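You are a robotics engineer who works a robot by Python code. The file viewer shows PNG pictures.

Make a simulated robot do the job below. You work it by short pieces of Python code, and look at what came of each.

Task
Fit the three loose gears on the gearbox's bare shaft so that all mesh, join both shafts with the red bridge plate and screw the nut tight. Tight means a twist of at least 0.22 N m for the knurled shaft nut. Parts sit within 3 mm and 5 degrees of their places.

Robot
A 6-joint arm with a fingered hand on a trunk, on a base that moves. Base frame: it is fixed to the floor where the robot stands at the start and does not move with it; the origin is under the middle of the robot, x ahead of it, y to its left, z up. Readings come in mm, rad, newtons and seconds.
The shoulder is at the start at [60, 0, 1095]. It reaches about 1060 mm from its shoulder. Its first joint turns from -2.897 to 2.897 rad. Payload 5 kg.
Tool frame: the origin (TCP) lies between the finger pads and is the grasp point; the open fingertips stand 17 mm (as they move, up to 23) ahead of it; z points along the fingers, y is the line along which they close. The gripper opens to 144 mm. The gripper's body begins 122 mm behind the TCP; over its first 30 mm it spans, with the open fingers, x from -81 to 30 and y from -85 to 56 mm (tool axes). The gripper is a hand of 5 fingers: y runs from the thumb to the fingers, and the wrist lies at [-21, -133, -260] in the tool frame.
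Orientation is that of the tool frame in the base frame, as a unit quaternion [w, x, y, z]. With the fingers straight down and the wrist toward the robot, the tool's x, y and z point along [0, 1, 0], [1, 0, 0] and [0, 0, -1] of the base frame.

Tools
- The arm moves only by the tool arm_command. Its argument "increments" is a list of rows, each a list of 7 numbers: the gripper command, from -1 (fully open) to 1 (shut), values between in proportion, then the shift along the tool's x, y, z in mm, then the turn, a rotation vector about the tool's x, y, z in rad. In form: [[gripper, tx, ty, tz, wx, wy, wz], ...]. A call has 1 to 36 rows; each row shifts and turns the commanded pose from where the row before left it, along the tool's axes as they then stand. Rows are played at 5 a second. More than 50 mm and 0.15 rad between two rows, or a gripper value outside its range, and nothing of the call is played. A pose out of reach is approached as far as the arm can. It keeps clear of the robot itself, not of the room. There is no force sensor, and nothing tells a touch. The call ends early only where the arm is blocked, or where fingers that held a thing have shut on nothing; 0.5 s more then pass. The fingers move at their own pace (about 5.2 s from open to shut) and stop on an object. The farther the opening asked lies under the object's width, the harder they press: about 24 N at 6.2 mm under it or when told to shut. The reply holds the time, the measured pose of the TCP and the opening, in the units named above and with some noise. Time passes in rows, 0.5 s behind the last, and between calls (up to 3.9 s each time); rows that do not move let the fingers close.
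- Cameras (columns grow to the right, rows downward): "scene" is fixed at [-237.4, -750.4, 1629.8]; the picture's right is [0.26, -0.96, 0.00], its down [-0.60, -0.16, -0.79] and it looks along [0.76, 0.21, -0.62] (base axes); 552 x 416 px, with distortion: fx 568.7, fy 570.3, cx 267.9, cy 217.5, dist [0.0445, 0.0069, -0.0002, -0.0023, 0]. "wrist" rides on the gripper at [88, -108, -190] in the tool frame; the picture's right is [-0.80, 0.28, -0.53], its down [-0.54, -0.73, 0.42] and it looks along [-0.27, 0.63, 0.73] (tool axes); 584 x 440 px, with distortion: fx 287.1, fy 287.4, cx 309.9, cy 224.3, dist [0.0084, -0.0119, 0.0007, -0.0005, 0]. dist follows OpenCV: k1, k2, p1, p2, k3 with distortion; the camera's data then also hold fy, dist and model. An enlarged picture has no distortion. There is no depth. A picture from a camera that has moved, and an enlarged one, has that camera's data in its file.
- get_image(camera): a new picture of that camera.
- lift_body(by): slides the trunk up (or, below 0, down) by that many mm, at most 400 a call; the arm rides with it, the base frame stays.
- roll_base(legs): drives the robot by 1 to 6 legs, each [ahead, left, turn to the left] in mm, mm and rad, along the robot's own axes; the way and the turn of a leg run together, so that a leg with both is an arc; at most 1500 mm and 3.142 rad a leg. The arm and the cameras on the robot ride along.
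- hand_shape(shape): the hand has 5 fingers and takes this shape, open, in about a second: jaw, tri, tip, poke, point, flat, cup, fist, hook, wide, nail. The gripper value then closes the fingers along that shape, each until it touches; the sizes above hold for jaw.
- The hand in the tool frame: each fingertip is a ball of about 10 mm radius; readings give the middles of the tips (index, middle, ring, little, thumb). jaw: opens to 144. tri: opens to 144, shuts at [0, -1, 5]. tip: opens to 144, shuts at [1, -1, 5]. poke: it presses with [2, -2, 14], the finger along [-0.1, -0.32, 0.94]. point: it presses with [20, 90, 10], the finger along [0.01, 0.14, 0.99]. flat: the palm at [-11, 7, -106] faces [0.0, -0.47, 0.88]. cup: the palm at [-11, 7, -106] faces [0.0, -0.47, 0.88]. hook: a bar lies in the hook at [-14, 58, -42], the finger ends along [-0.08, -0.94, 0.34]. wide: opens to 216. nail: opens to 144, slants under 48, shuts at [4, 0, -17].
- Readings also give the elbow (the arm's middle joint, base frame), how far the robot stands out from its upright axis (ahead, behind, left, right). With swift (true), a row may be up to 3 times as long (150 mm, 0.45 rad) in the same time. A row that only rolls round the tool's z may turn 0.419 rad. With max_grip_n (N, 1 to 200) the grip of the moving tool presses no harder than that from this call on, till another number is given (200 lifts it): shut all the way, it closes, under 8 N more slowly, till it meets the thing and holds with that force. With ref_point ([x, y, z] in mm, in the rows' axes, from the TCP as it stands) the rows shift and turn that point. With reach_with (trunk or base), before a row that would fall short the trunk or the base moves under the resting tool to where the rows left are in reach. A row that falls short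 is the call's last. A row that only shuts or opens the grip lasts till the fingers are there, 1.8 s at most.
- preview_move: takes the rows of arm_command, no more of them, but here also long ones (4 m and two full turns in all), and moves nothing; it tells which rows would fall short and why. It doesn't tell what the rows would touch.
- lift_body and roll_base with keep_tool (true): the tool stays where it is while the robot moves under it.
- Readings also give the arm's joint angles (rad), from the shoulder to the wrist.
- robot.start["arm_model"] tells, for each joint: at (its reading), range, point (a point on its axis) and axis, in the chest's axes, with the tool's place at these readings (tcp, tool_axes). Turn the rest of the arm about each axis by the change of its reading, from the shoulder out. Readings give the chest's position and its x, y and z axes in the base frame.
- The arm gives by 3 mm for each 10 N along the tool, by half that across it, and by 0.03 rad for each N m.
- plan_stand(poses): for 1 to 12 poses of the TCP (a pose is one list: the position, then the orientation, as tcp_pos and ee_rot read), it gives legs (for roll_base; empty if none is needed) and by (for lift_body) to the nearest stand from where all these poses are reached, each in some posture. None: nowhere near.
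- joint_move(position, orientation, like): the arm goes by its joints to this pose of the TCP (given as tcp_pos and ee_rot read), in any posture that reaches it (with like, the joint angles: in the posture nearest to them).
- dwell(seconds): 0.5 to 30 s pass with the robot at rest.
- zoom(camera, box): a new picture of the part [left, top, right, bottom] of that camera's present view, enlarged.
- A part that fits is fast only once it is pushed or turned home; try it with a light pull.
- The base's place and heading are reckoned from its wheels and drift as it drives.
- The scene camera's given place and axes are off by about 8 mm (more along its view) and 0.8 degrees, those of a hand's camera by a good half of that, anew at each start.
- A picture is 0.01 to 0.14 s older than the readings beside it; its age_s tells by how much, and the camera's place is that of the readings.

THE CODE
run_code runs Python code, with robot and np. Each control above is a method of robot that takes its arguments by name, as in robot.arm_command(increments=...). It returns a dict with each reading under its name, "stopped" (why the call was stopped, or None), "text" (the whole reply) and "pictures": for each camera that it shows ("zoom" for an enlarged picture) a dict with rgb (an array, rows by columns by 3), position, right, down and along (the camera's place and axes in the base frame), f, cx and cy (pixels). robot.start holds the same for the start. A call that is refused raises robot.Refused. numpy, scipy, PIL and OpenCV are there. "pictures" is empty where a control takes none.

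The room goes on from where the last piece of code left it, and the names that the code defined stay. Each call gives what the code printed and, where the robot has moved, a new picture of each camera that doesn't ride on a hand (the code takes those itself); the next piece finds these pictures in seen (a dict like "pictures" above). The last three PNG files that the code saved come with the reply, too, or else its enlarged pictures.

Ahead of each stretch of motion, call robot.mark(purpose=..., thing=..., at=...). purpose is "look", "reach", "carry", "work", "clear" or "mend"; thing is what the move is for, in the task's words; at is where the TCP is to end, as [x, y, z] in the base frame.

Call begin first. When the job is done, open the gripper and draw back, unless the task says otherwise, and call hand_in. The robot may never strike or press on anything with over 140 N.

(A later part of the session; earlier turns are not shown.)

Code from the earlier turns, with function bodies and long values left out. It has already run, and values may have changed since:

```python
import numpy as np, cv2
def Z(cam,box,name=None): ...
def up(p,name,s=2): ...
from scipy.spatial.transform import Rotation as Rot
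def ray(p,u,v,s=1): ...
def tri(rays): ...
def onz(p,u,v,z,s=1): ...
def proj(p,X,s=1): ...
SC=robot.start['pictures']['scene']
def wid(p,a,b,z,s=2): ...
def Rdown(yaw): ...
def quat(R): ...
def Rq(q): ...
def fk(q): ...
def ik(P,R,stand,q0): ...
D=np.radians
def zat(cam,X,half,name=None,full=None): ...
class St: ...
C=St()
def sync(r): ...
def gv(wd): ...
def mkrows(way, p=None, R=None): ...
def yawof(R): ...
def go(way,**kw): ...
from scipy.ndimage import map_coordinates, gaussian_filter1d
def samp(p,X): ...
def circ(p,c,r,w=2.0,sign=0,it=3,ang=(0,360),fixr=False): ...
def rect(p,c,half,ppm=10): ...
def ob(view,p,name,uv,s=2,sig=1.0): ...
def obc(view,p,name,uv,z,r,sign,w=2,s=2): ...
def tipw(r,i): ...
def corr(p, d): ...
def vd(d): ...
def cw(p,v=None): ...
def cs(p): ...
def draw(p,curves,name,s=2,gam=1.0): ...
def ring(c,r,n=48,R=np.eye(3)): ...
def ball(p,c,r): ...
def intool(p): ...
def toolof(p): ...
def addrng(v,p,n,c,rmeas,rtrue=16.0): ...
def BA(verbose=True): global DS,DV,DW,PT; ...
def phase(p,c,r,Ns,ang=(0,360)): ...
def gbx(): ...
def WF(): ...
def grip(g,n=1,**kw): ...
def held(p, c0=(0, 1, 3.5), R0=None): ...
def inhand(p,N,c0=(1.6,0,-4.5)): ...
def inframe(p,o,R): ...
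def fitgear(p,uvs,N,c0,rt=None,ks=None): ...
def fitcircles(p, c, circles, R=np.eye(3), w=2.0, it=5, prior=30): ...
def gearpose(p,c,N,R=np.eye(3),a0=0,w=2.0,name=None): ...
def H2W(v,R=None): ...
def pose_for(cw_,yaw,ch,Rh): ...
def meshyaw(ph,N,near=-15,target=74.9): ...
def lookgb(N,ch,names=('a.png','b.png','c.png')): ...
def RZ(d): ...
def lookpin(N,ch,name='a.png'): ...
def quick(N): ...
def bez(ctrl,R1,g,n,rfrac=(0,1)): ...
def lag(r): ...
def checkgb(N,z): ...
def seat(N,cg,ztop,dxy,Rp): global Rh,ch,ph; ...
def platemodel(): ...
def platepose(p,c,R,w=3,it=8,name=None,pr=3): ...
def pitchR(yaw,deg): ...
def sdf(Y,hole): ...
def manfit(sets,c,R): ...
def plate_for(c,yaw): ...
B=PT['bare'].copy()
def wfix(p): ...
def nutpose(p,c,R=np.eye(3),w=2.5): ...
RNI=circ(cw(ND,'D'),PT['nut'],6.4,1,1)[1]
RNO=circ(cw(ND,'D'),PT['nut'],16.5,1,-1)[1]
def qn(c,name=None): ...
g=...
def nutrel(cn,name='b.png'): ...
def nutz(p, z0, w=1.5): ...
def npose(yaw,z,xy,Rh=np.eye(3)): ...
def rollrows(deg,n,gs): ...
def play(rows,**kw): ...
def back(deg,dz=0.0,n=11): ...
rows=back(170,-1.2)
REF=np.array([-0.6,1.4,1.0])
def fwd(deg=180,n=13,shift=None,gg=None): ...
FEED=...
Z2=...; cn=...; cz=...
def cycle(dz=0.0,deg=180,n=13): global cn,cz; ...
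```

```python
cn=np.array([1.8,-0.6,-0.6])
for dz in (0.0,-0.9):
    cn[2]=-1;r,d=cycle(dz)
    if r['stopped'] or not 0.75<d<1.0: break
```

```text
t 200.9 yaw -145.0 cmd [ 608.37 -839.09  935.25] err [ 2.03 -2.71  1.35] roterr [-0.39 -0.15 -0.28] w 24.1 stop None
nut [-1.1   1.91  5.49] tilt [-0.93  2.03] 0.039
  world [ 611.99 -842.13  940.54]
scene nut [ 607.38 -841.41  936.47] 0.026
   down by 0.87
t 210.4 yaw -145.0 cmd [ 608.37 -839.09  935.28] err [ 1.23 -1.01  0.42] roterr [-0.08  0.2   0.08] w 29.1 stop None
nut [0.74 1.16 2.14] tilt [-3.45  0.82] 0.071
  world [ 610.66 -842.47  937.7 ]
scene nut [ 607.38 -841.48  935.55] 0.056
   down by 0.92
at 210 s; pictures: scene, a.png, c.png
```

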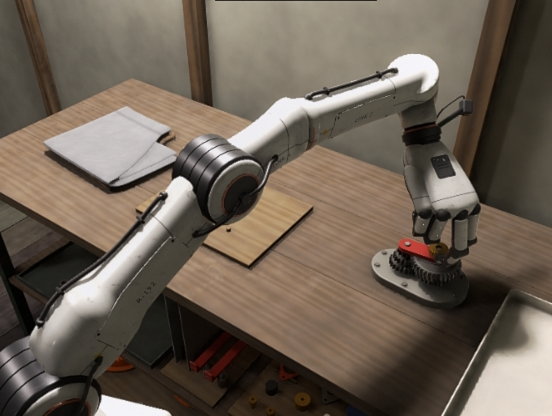

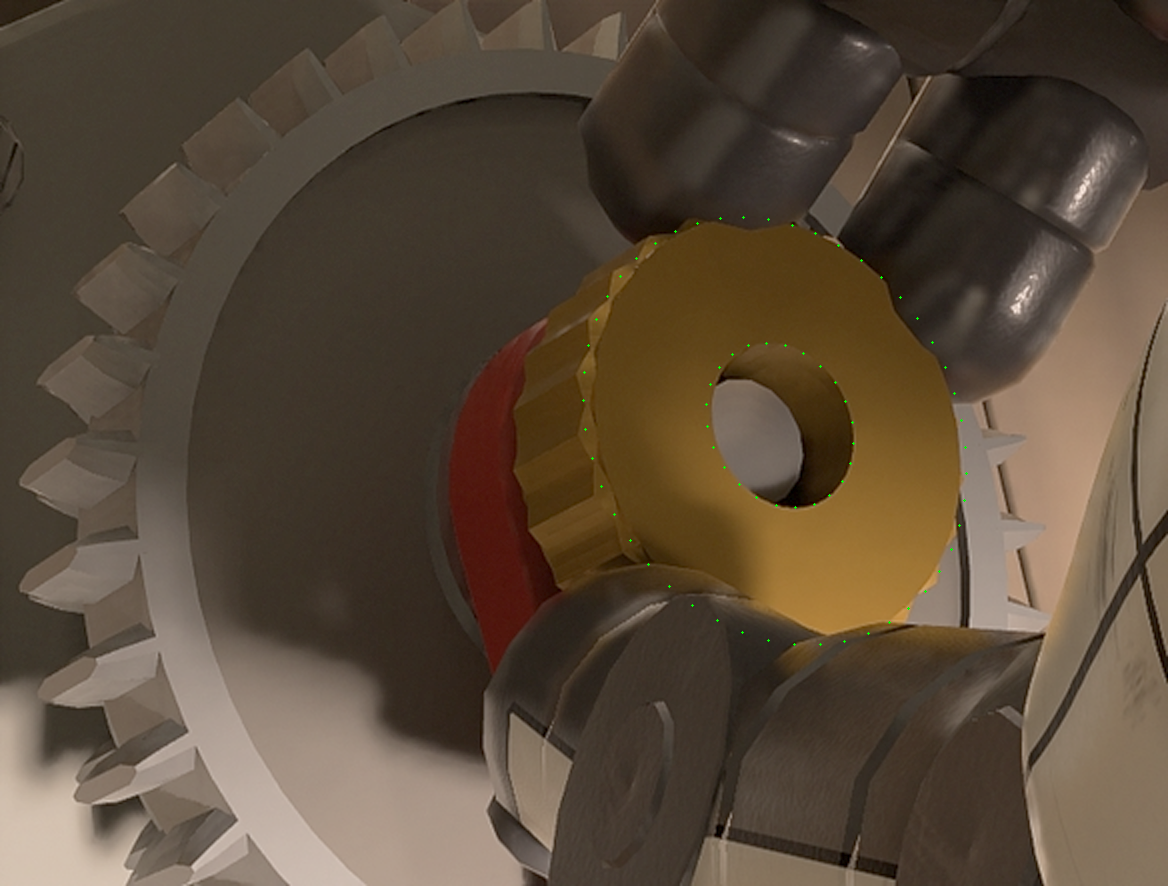

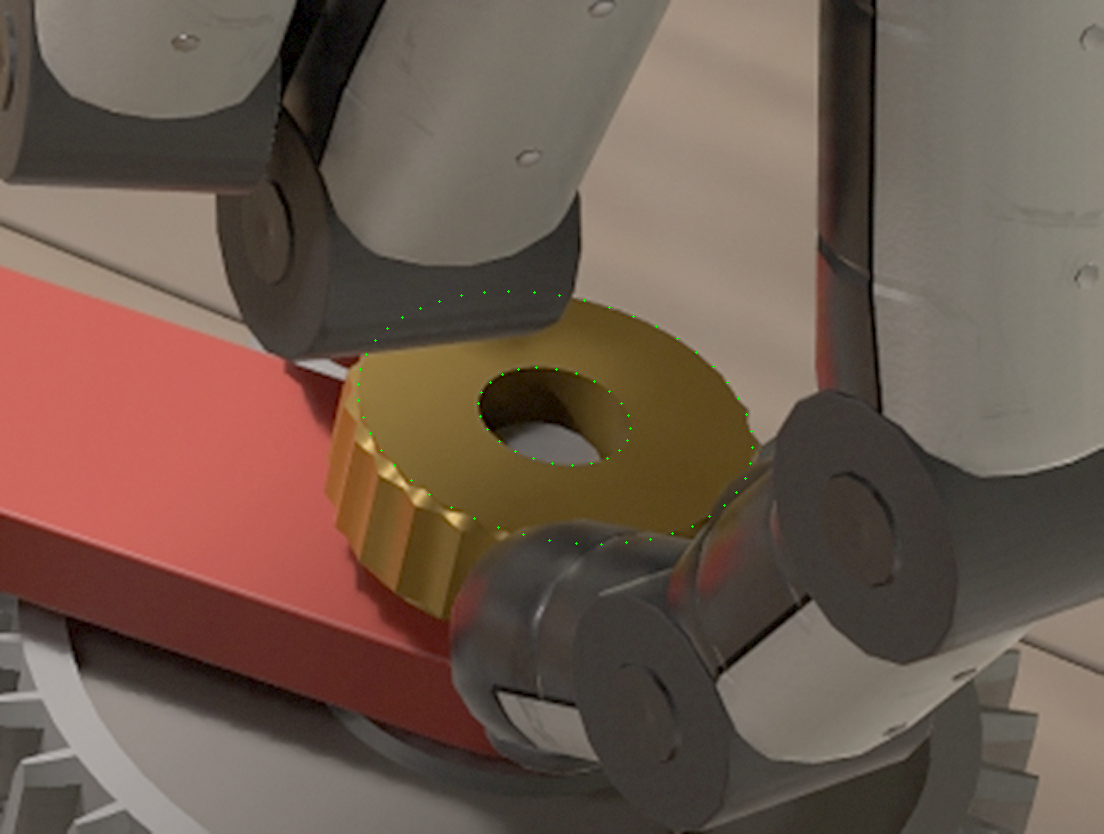

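```python
def knurl(p,c,a0,a1):
    # phase of the knurl ridges from the gold outline's lower edge
    th=np.radians(np.arange(a0,a1,0.5));rr=np.linspace(14,22,81)
    I=samp(p,np.array(c)-[0,0,12]+np.c_[np.cos(th),np.sin(th),0*th][:,None,:]*rr[None,:,None])
    L=np.log(I+6);y=L[...,1]-L[...,2];e=rr[(-gaussian_filter1d(y,2,axis=1,order=1)).argmax(1)]
    e=e-np.polyval(np.polyfit(th,e,2),th);Fo=(e*np.exp(24j*th)).mean();return round(np.degrees(np.angle(Fo))/24%15,2),round(2*abs(Fo),2)
LOG=[]
def meas(name=None):
    p=Z('wrist',[205,215,365,335]);qh=held(p)
    c,rr,res=circ(qh,[2,-0.5,-1.5],RNI,1.8,0,it=4,fixr=True)
    gc,_,_=circ(qh,[c[0],c[1],-28.6],40.88,1.5,-1,ang=(85,175),fixr=True,it=4)
    gp=phase(qh,gc,43.4,[35],(85,175))[0];yw=yawof(C.R);lagdeg=((7.8-gp[2]-yw)+180/35)%(360/35)-180/35
    k=knurl(qh,c,100,175)
    print('   yaw',round(yw,1),'nut in hand',c[:2],'knurl in hand',k,'world',round((k[0]+yw)%15,2),'hand yaw - cmd',round(lagdeg,2),'q',gp[1],'tips',[C.r['fingertips'][i] for i in (0,1,4)])
    LOG.append(p)
    if name: draw(qh,[ring(c,RNI,24)],name,gam=0.7)
r=play(back(35-yawof(C.R),-0.6));meas('a.png')
g=gv(16)
r=play([[g,0,0,0,0,0,0]]+fwd(70,7),max_grip_n=200);meas('b.png')
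Z2=zat('scene',B+[0,0,5],26,None,cs(SC));cz=nutz(cs(Z2),cz[2]-0.3);draw(cs(Z2),[ring(cz,RNO,48),ring(cz,RNI,24)],'c.png',gam=0.6)
```

```text
t 215.5 yaw 35.0 cmd [ 605.38 -839.72  935.86] err [ 0.52 -0.18  1.74] roterr [0.12 0.09 0.08] w 41.5 stop None
   yaw 35.0 nut in hand [ 0.17 -0.33] knurl in hand (np.float64(2.63), np.float64(0.22)) world 7.63 hand yaw - cmd -0.28 q 0.93 tips [[12.6, 30.6, 5.1], [-11.9, 30.9, 6.4], [-0.3, -32.1, 4.4]]
t 218.6 yaw -35.0 cmd [ 606.07 -838.11  935.53] err [ 2.53 -2.39  1.77] roterr [ 0.03 -0.    0.03] w 23.0 stop None
   yaw -35.0 nut in hand [ 0.04 -0.92] knurl in hand (np.float64(6.05), np.float64(0.38)) world 1.05 hand yaw - cmd 0.29 q 0.68 tips [[12.6, 18.5, 5.3], [-11.9, 22.1, 6.1], [-2.2, -24.0, 4.1]]
scene nut [ 607.38 -841.46  935.29] 0.026
at 219 s; pictures: scene, a.png, b.png, c.png
```

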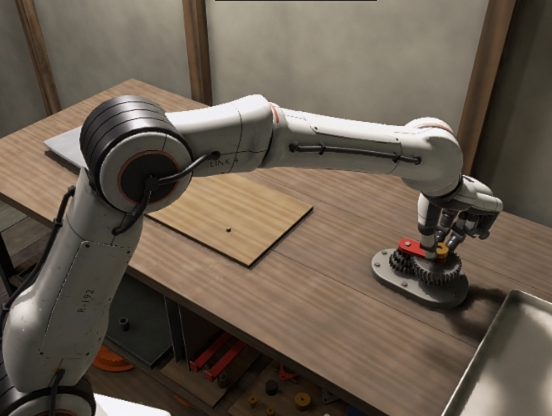

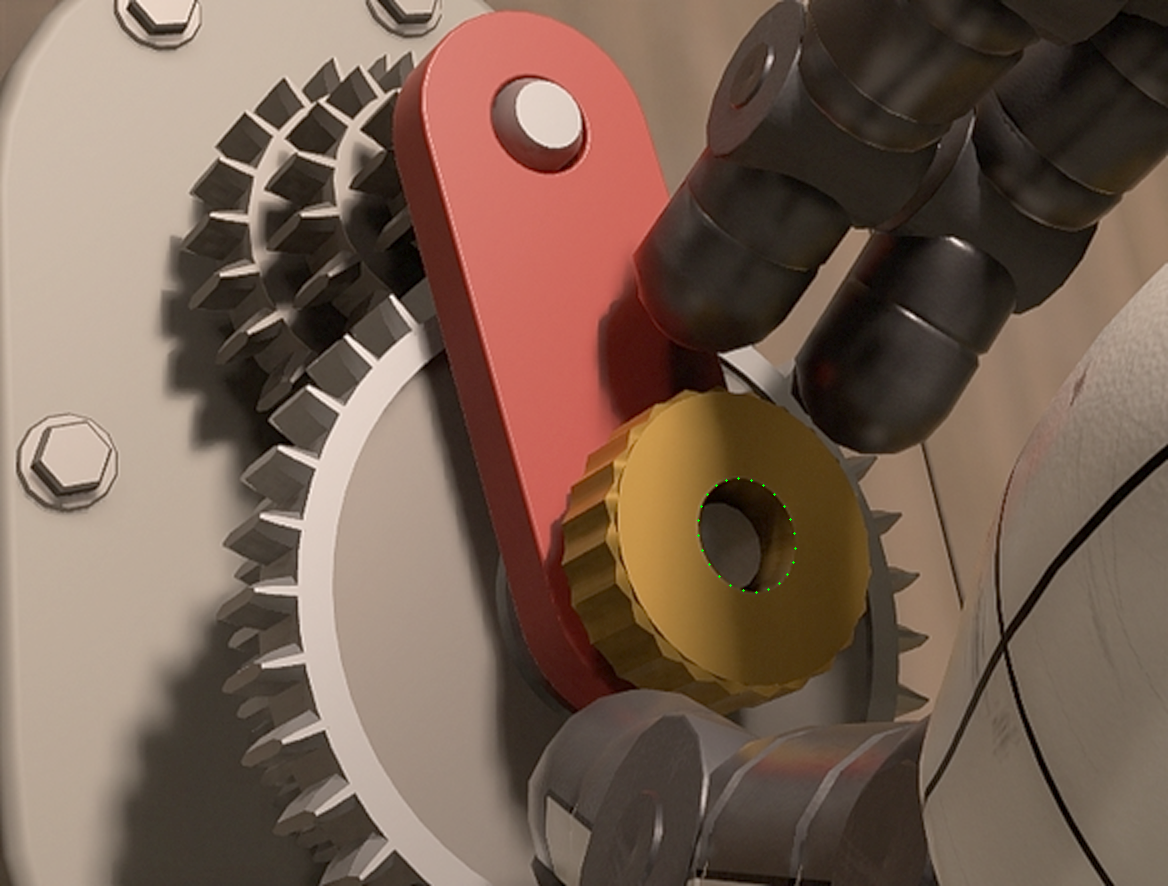

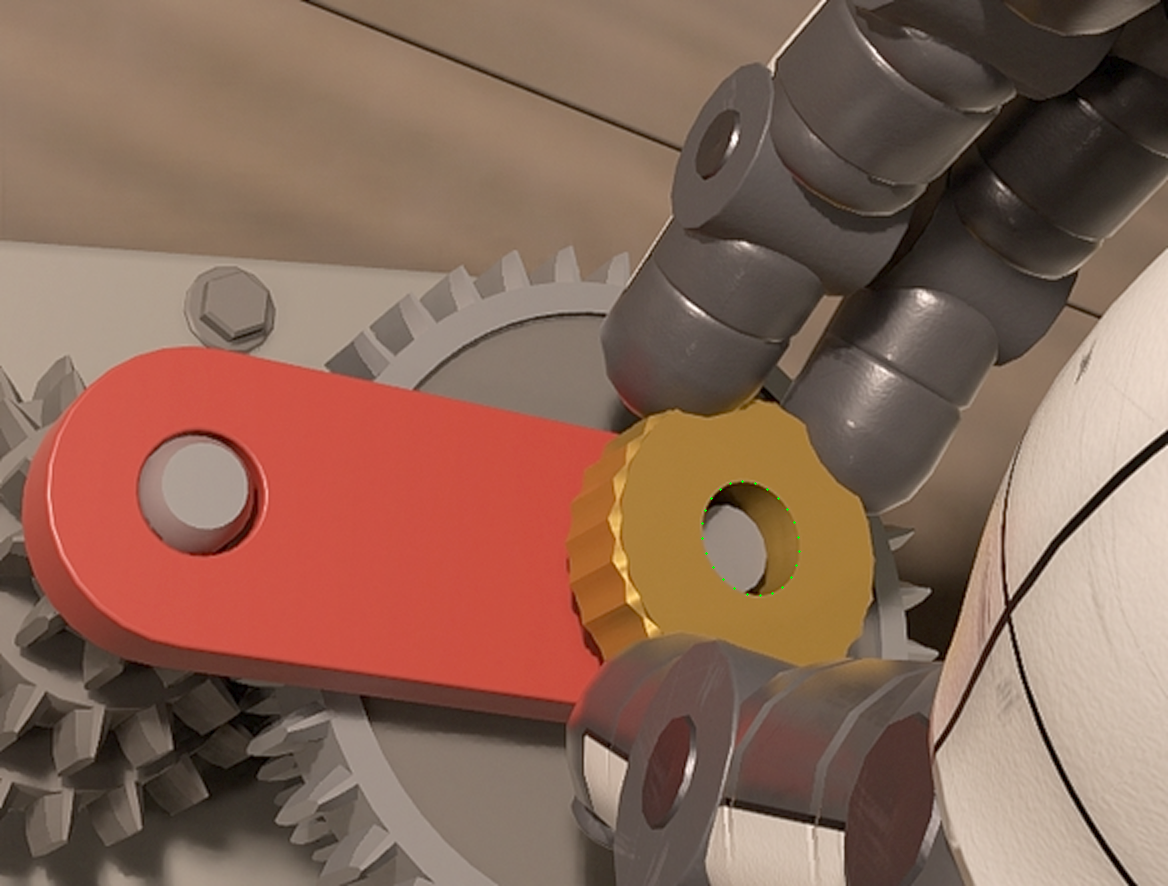

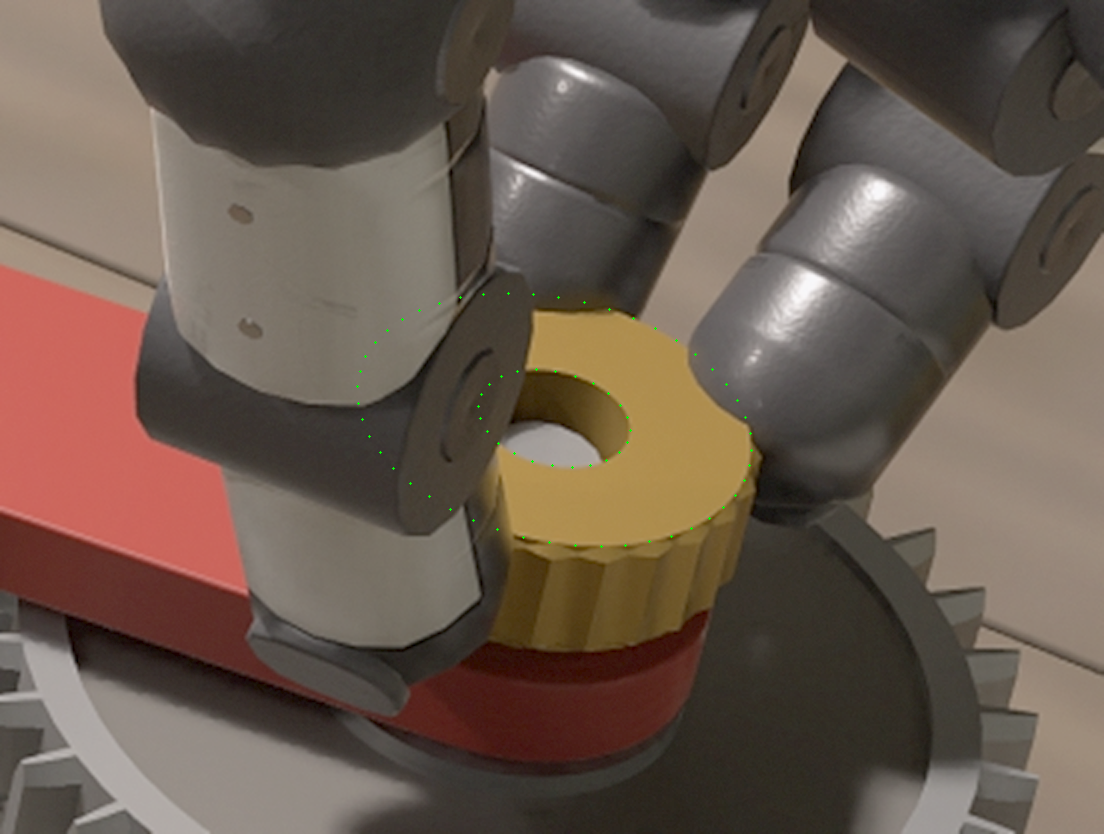

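```python
for i in range(2):
    r=play([[g,0,0,0,0,0,float(D(3))]]*2);meas('a.png' if i else 'b.png')
Z3=zat('scene',B+[0,0,5],26,None,cs(SC));cz=nutz(cs(Z3),cz[2]);draw(cs(Z3),[ring(cz,RNO,48),ring(cz,RNI,24)],'c.png',gam=0.6)
```

```text
t 219.4 yaw -41.0 cmd [ 606.21 -838.03  935.53] err [ 1.19 -1.07  1.37] roterr [ 0.11 -0.22  0.54] w 22.5 stop None
   yaw -41.0 nut in hand [ 0.48 -1.44] knurl in hand (np.float64(7.56), np.float64(0.12)) world 11.56 hand yaw - cmd -0.32 q 0.63 tips [[12.2, 19.4, 4.7], [-11.9, 22.1, 6.1], [-2.2, -24.0, 4.1]]
t 220.2 yaw -47.0 cmd [ 606.36 -837.97  935.53] err [ 1.14 -1.13  1.37] roterr [-0.17 -0.2   0.69] w 22.5 stop None
   yaw -47.0 nut in hand [ 0.44 -1.36] knurl in hand (np.float64(8.33), np.float64(0.3)) world 6.33 hand yaw - cmd 0.13 q 0.49 tips [[12.2, 19.4, 4.7], [-11.9, 22.1, 6.1], [-2.2, -24.0, 4.1]]
scene nut [ 607.38 -841.43  935.25] 0.025
at 220 s; pictures: scene, b.png, a.png, c.png
```

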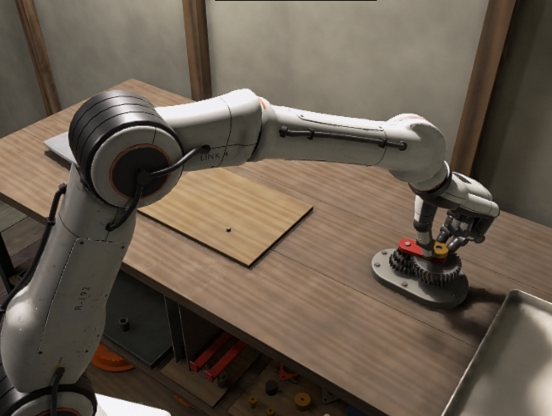

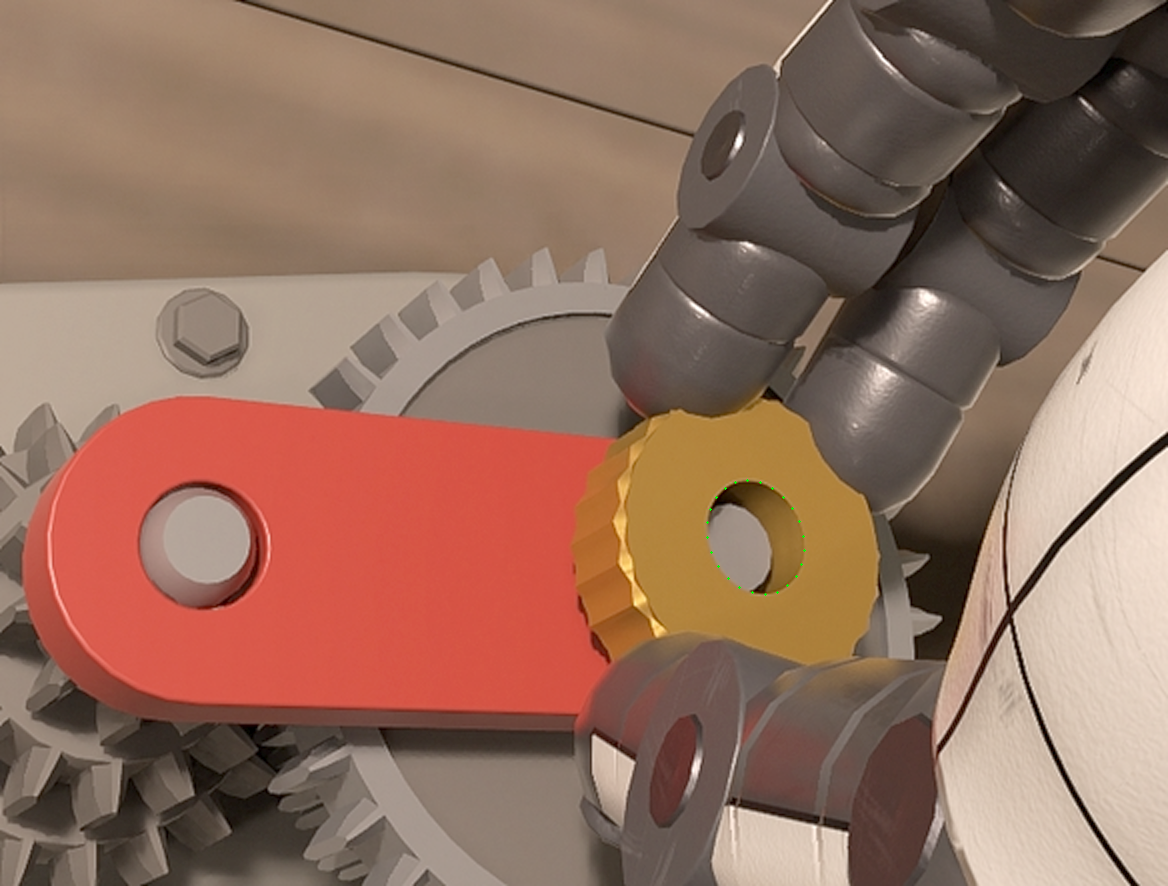

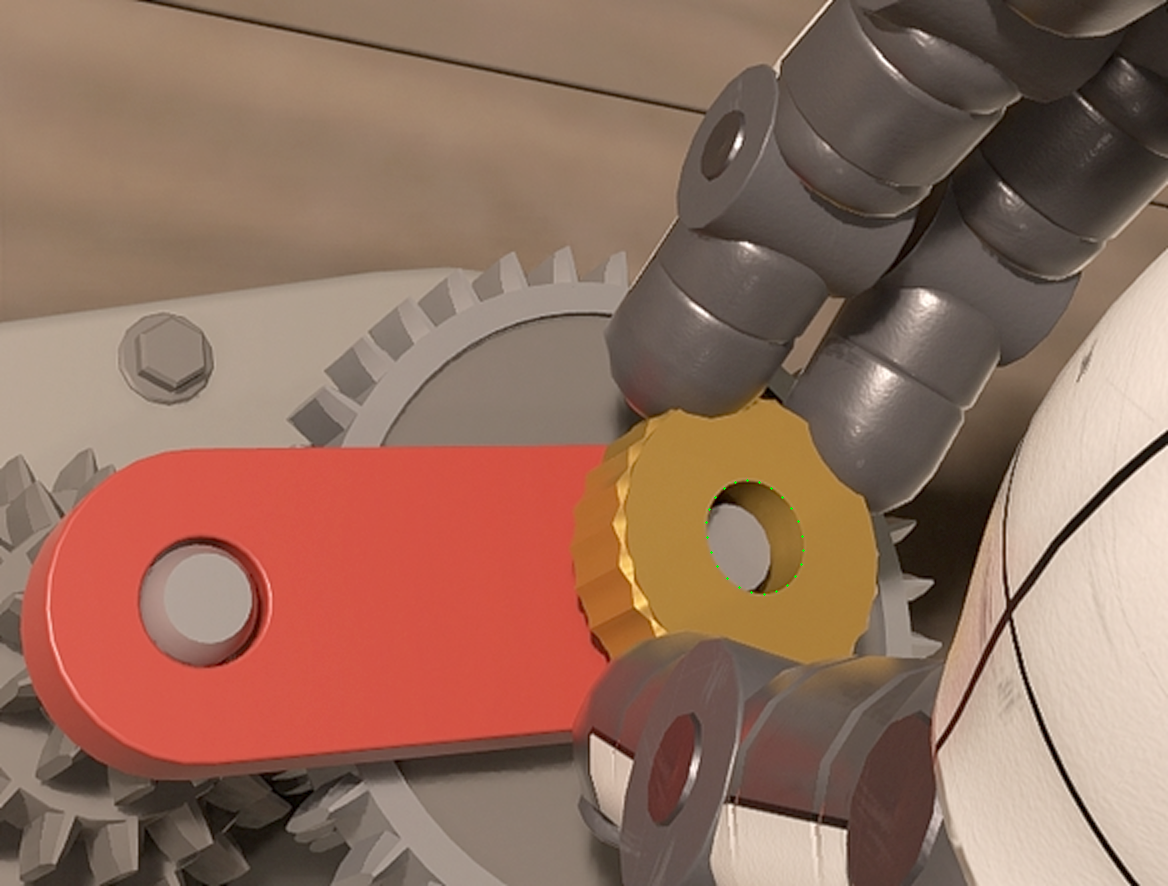

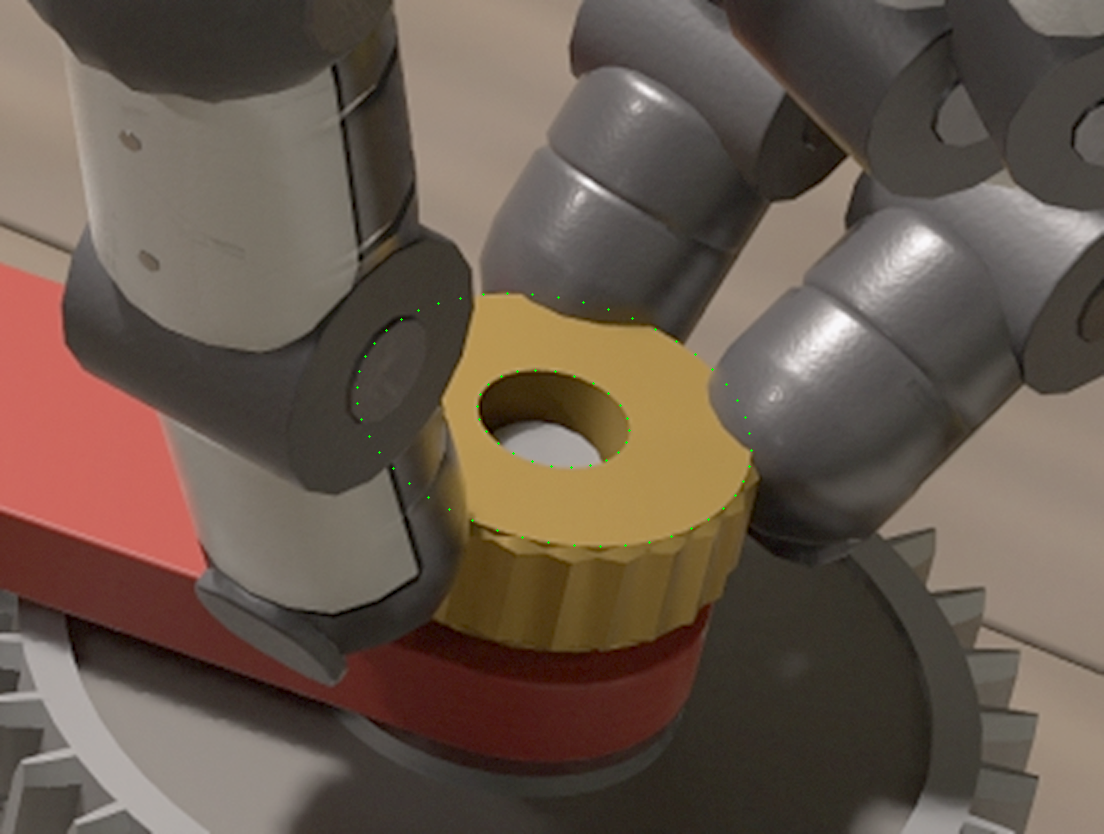

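```python
def twist(p,yw):
    qh=held(p);c,_,_=circ(qh,[1,-1,-1.5],RNI,1.8,0,it=4,fixr=True)
    a=D(74.88-yw);f,rf,res=circ(qh,[c[0]+57.5*np.cos(a),c[1]+57.5*np.sin(a),-15.5],4.5,1.0,-1,it=4,fixr=True)
    th=np.radians(np.arange(95,170,0.25));I=samp(qh,c-[0,0,7]+17.3*np.c_[np.cos(th),np.sin(th),0*th]).sum(1)
    G=abs(gaussian_filter1d(np.log(I),2,order=1));Fo=(G*np.exp(48j*th)).sum()/G.sum();F1=((np.log(I)-gaussian_filter1d(np.log(I),30))*np.exp(24j*th)).mean()
    print('  yaw',round(yw,1),'twist',round((74.88-np.degrees(np.arctan2(*(f-c)[1::-1]))-yw+180)%360-180,2),'dist',round(np.linalg.norm((f-c)[:2]),2),'res',round(res,3),'knurl in hand mod7.5',round(np.degrees(np.angle(Fo))/48%7.5,2),'mod15',round(np.degrees(np.angle(F1))/24%15,2))
for p,yw in zip(LOG,(35,-35,-41,-47)): twist(p,yw)
for i in range(2):
    r=play([[g,0,0,0,0,0,float(D(4))]]*3);meas('a.png' if i else 'b.png');twist(LOG[-1],yawof(C.R))
Z3=zat('scene',B+[0,0,5],26,None,cs(SC));cz=nutz(cs(Z3),cz[2]);draw(cs(Z3),[ring(cz,RNO,48),ring(cz,RNI,24)],'c.png',gam=0.6)
```

```text
yaw 35 twist -0.54 dist 57.28 res 0.035 knurl in hand mod7.5 0.86 mod15 12.72
  yaw -35 twist -0.12 dist 57.24 res 0.019 knurl in hand mod7.5 6.42 mod15 2.84
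  yaw -41 twist 0.16 dist 57.28 res 0.017 knurl in hand mod7.5 0.04 mod15 4.01
  yaw -47 twist 0.21 dist 57.21 res 0.018 knurl in hand mod7.5 0.6 mod15 4.55
t 221.3 yaw -59.0 cmd [ 606.67 -837.9   935.53] err [ 2.13 -0.7   2.37] roterr [-0.02 -0.02  0.69] w 22.4 stop None
   yaw -59.0 nut in hand [ 0.98 -1.91] knurl in hand (np.float64(11.99), np.float64(0.11)) world 12.99 hand yaw - cmd -0.1 q 0.58 tips [[12.9, 19.2, 4.9], [-12.2, 23.2, 5.5], [-4.1, -23.5, 3.8]]
  yaw -59.0 twist 0.42 dist 57.2 res 0.017 knurl in hand mod7.5 5.04 mod15 8.37
t 222.4 yaw -71.0 cmd [ 606.99 -837.89  935.53] err [2.81 0.09 1.87] roterr [-0.14 -0.16  0.81] w 23.6 stop None
   yaw -71.0 nut in hand [ 1.25 -1.46] knurl in hand (np.float64(8.99), np.float64(0.57)) world 12.99 hand yaw - cmd 0.15 q 0.76 tips [[12.7, 16.4, 3.9], [-13.6, 22.5, 6.1], [5.1, -20.4, 2.2]]
  yaw -71.0 twist 0.97 dist 57.31 res 0.018 knurl in hand mod7.5 4.92 mod15 11.81
scene nut [ 607.37 -841.55  934.53] 0.025
at 222 s; pictures: scene, b.png, a.png, c.png
```

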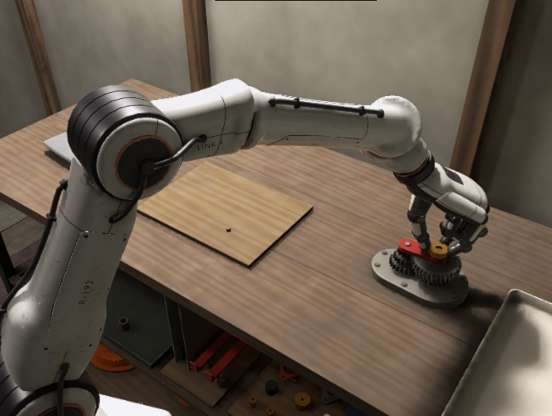

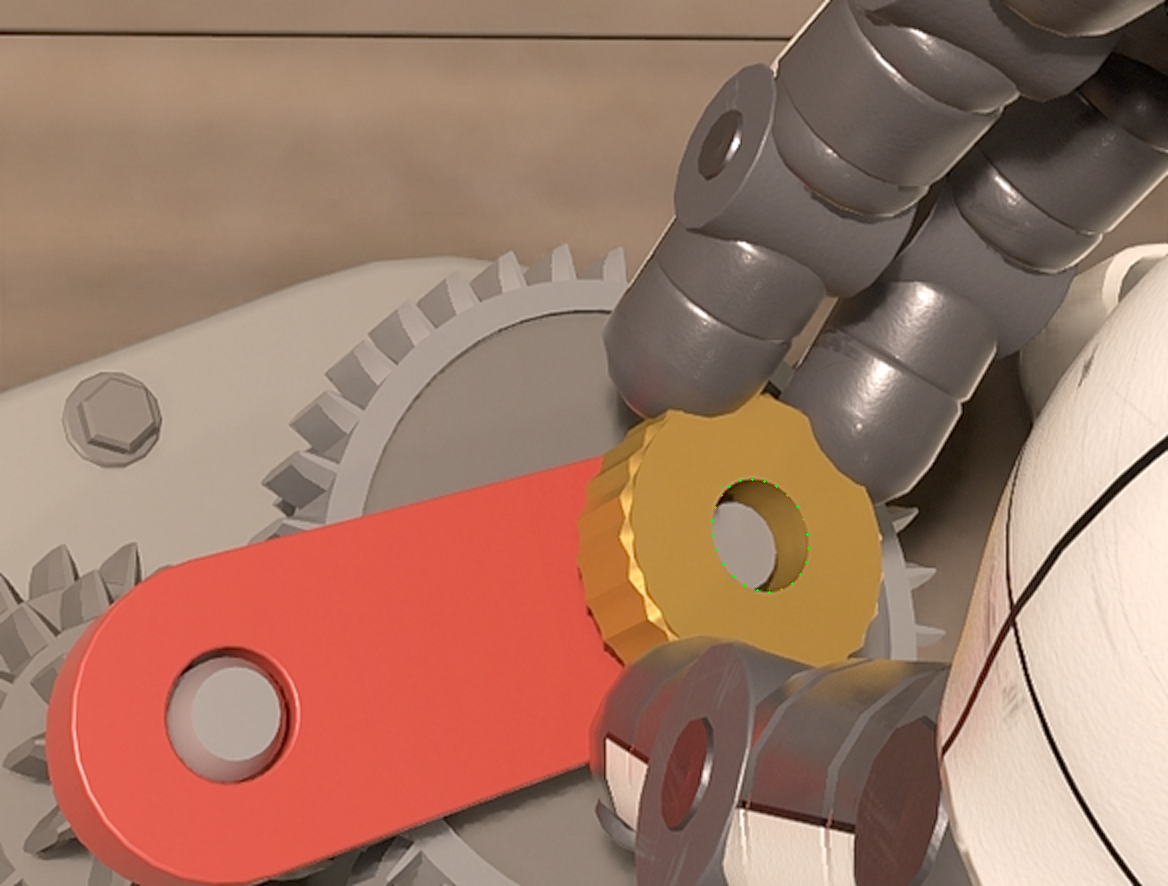

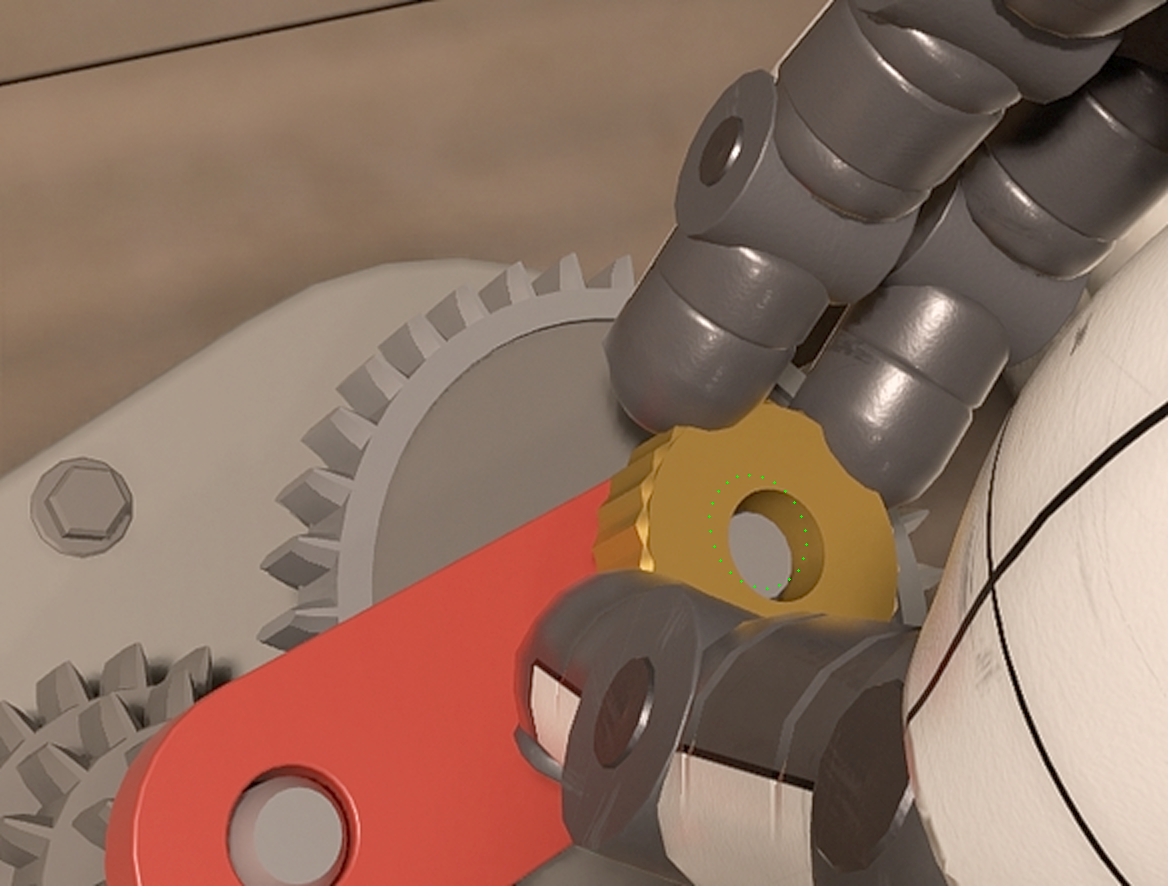

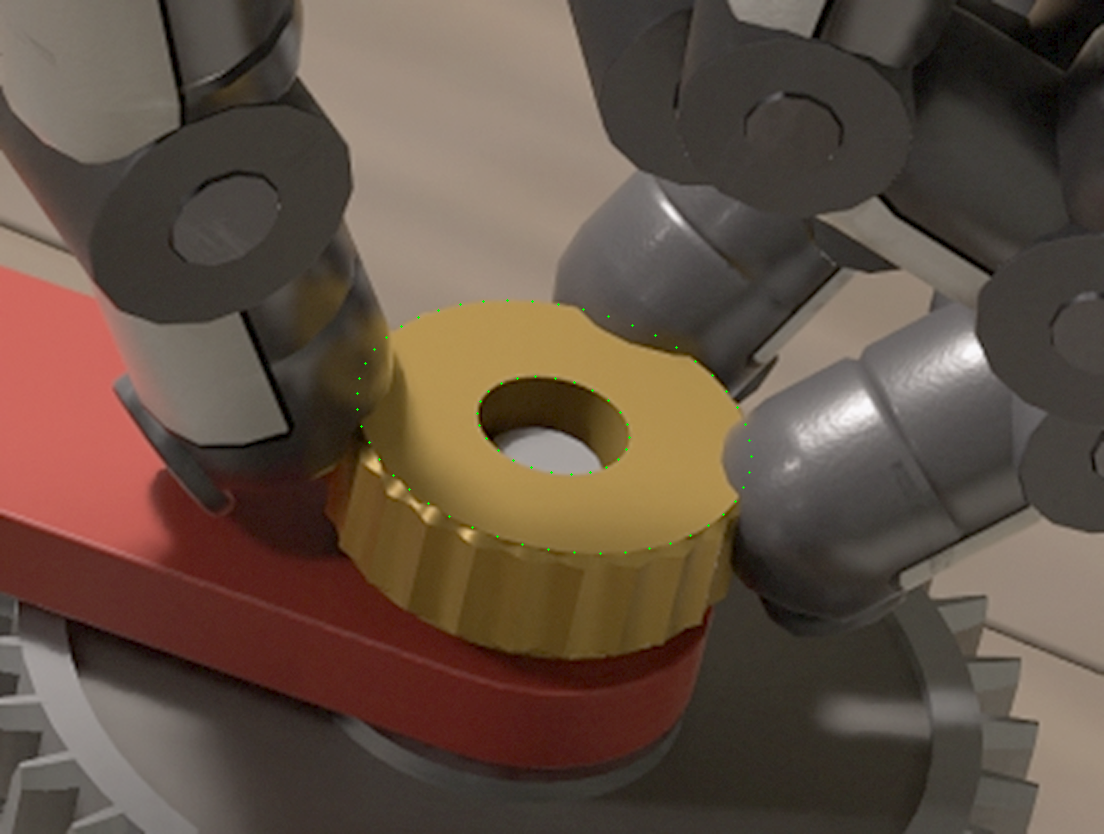

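```python
robot.mark(purpose='clear',thing='knurled shaft nut',at=[540,-730,1030])
r=grip(gv(46),1)
print('roterr',np.degrees(Rot.from_matrix(Rq(r['ee_rot'])@C.R.T).as_rotvec()))
meas('a.png');twist(LOG[-1],yawof(C.R))
Z4=zat('scene',B+[0,0,5],26,None,cs(SC));cz=nutz(cs(Z4),cz[2]);draw(cs(Z4),[ring(cz,RNO,48),ring(cz,RNI,24)],'c.png',gam=0.6)
Z5=cs(Z('scene',[360,225,480,315]));draw(Z5,[ring(PT[k],4,12) for k in ('b1','b2','b3','b4','b5','fix')],'b.png',gam=0.7)
```

```text
t 224.5 w 45.3 err [ 3.11 -0.81  2.67] tips [[11.1, 32.8, 5.0], [-12.0, 32.3, 5.8], [0.8, -35.0, 4.2]] None
roterr [-0.17  0.07  0.23]
   yaw -71.0 nut in hand [ 1.51 -2.87] knurl in hand (np.float64(7.53), np.float64(0.16)) world 11.53 hand yaw - cmd -0.34 q 0.56 tips [[11.1, 32.8, 5.0], [-12.0, 32.3, 5.8], [0.8, -35.0, 4.2]]
  yaw -71.0 twist 0.39 dist 57.56 res 0.035 knurl in hand mod7.5 6.67 mod15 14.69
scene nut [ 607.36 -841.58  934.45] 0.025
at 225 s; pictures: scene, a.png, c.png, b.png
```

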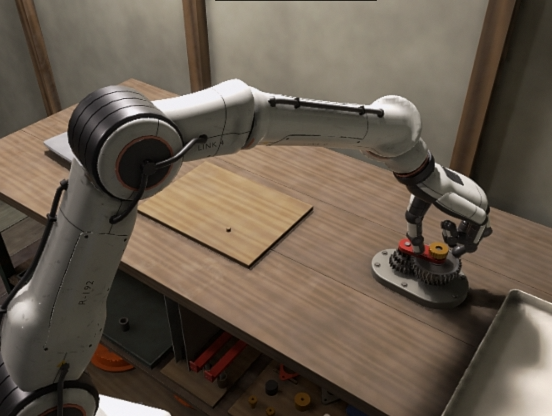

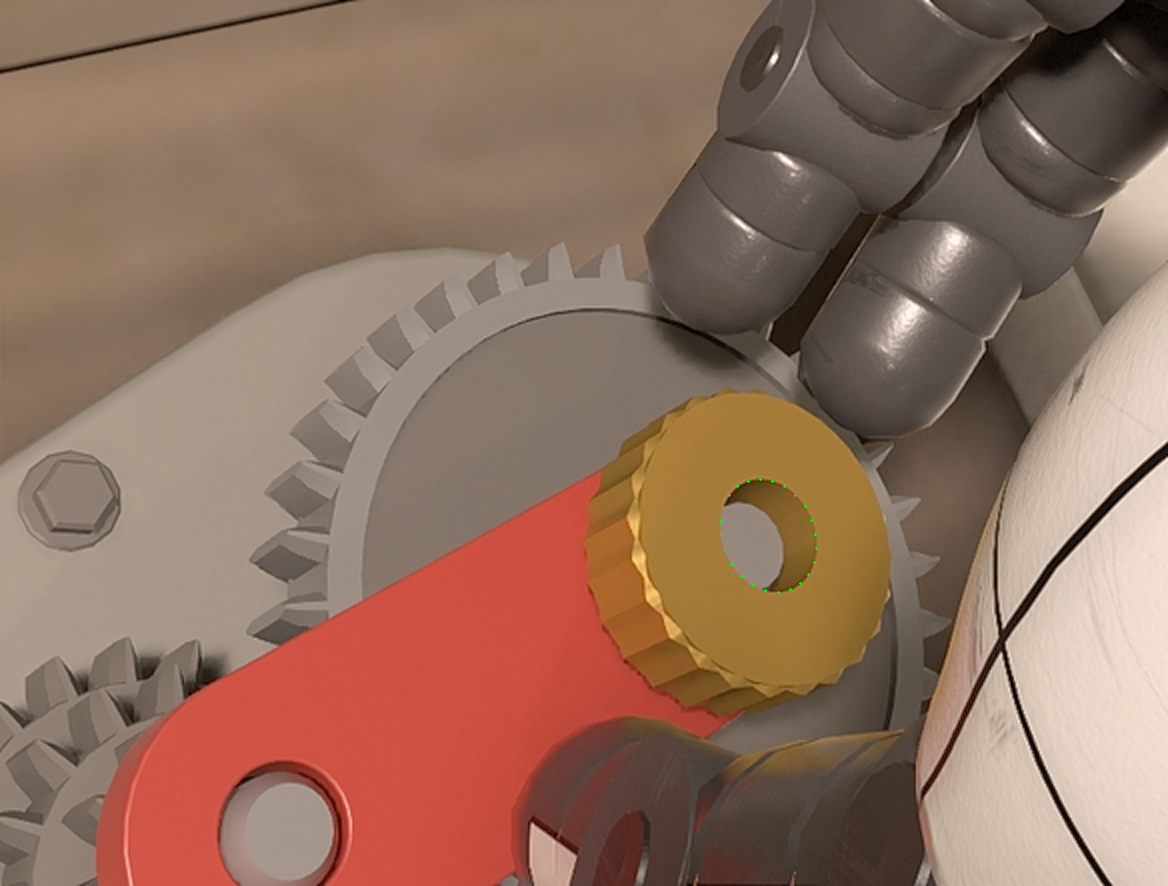

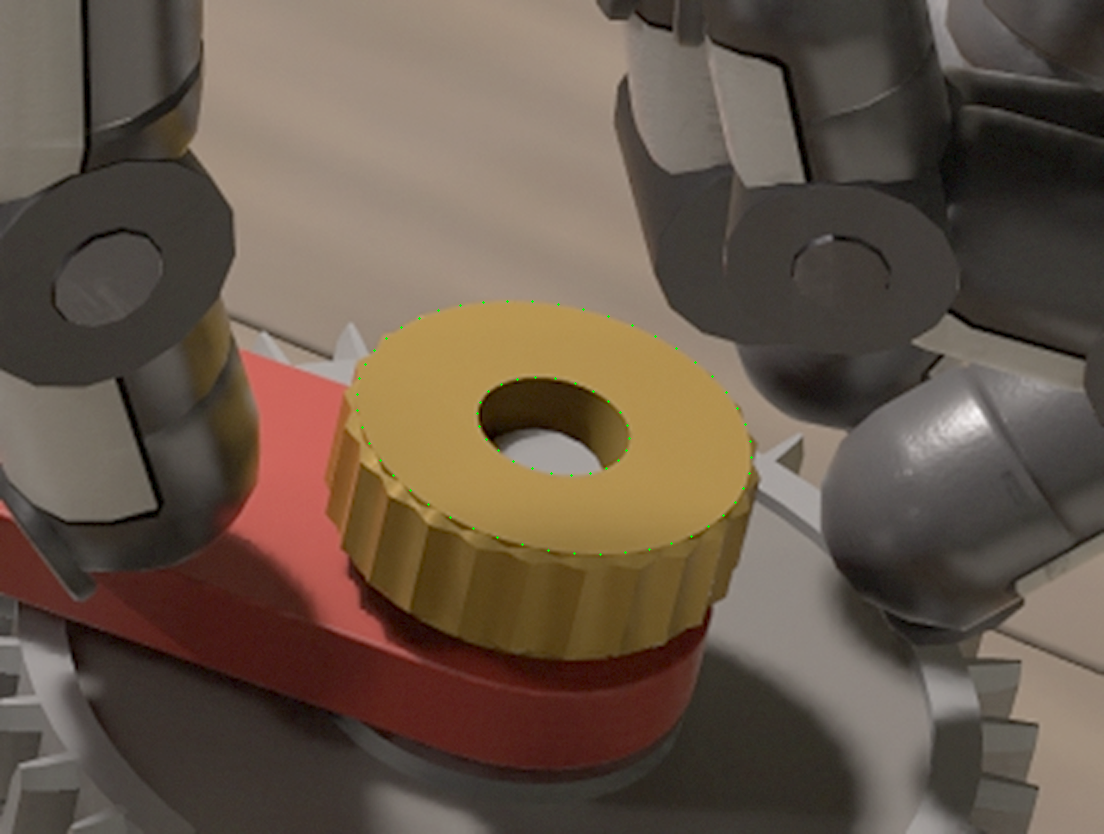

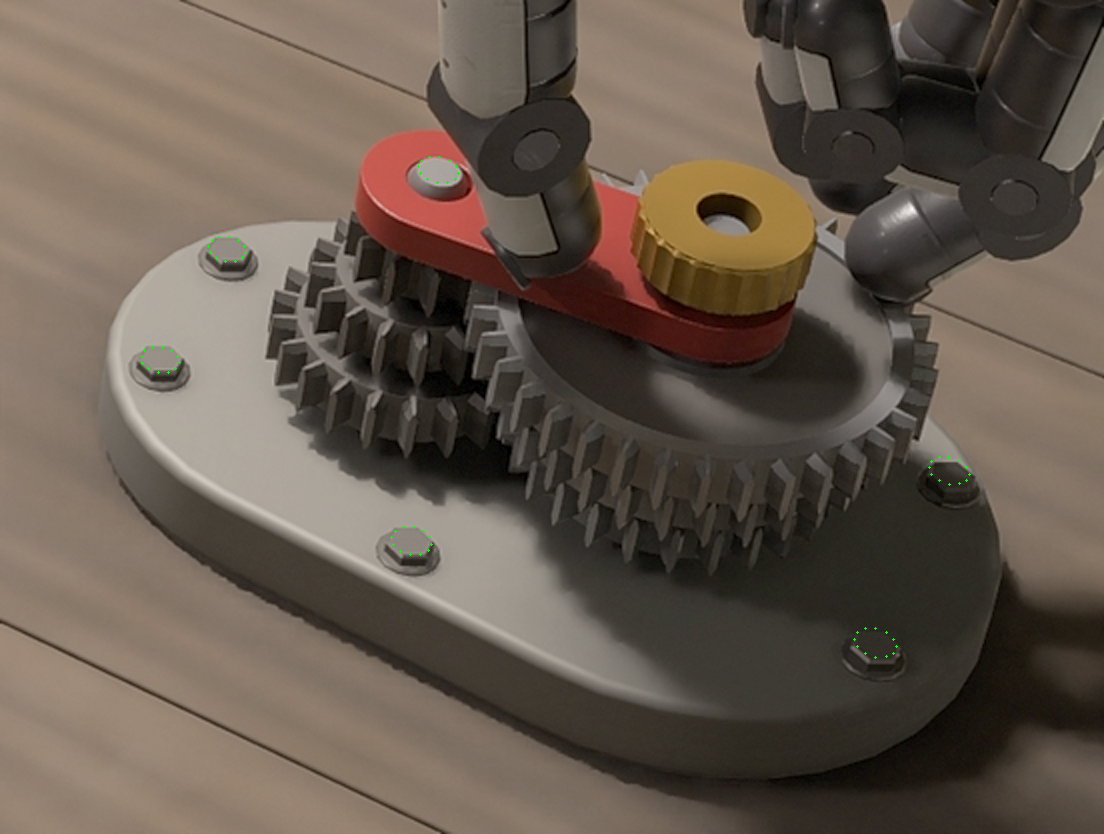

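```python
robot.mark(purpose='clear',thing='knurled shaft nut',at=[530,-700,1040])
r=go(bez([C.p+[0,0,70],C.p+[-5,10,100],[529,-699,1039]],Rdown(D(-40)),-1.0,12,(0.25,1)))
Z5=cs(Z('scene',[365,228,475,311]));draw(Z5,[],'a.png',gam=0.7)
Z6=zat('wrist',[612,-822,900],75);draw(cw(Z6),[],'b.png',gam=0.7)
```

```text
t 228.0 rows 12 cmd [ 529. -699. 1039.] meas [529.3, -697.0, 1039.8] err [0.3 2.  0.8] roterr(deg) [ 0.06  0.15 -0.2 ] w 139.7 stop None
at 228 s; pictures: scene, a.png, b.png
```

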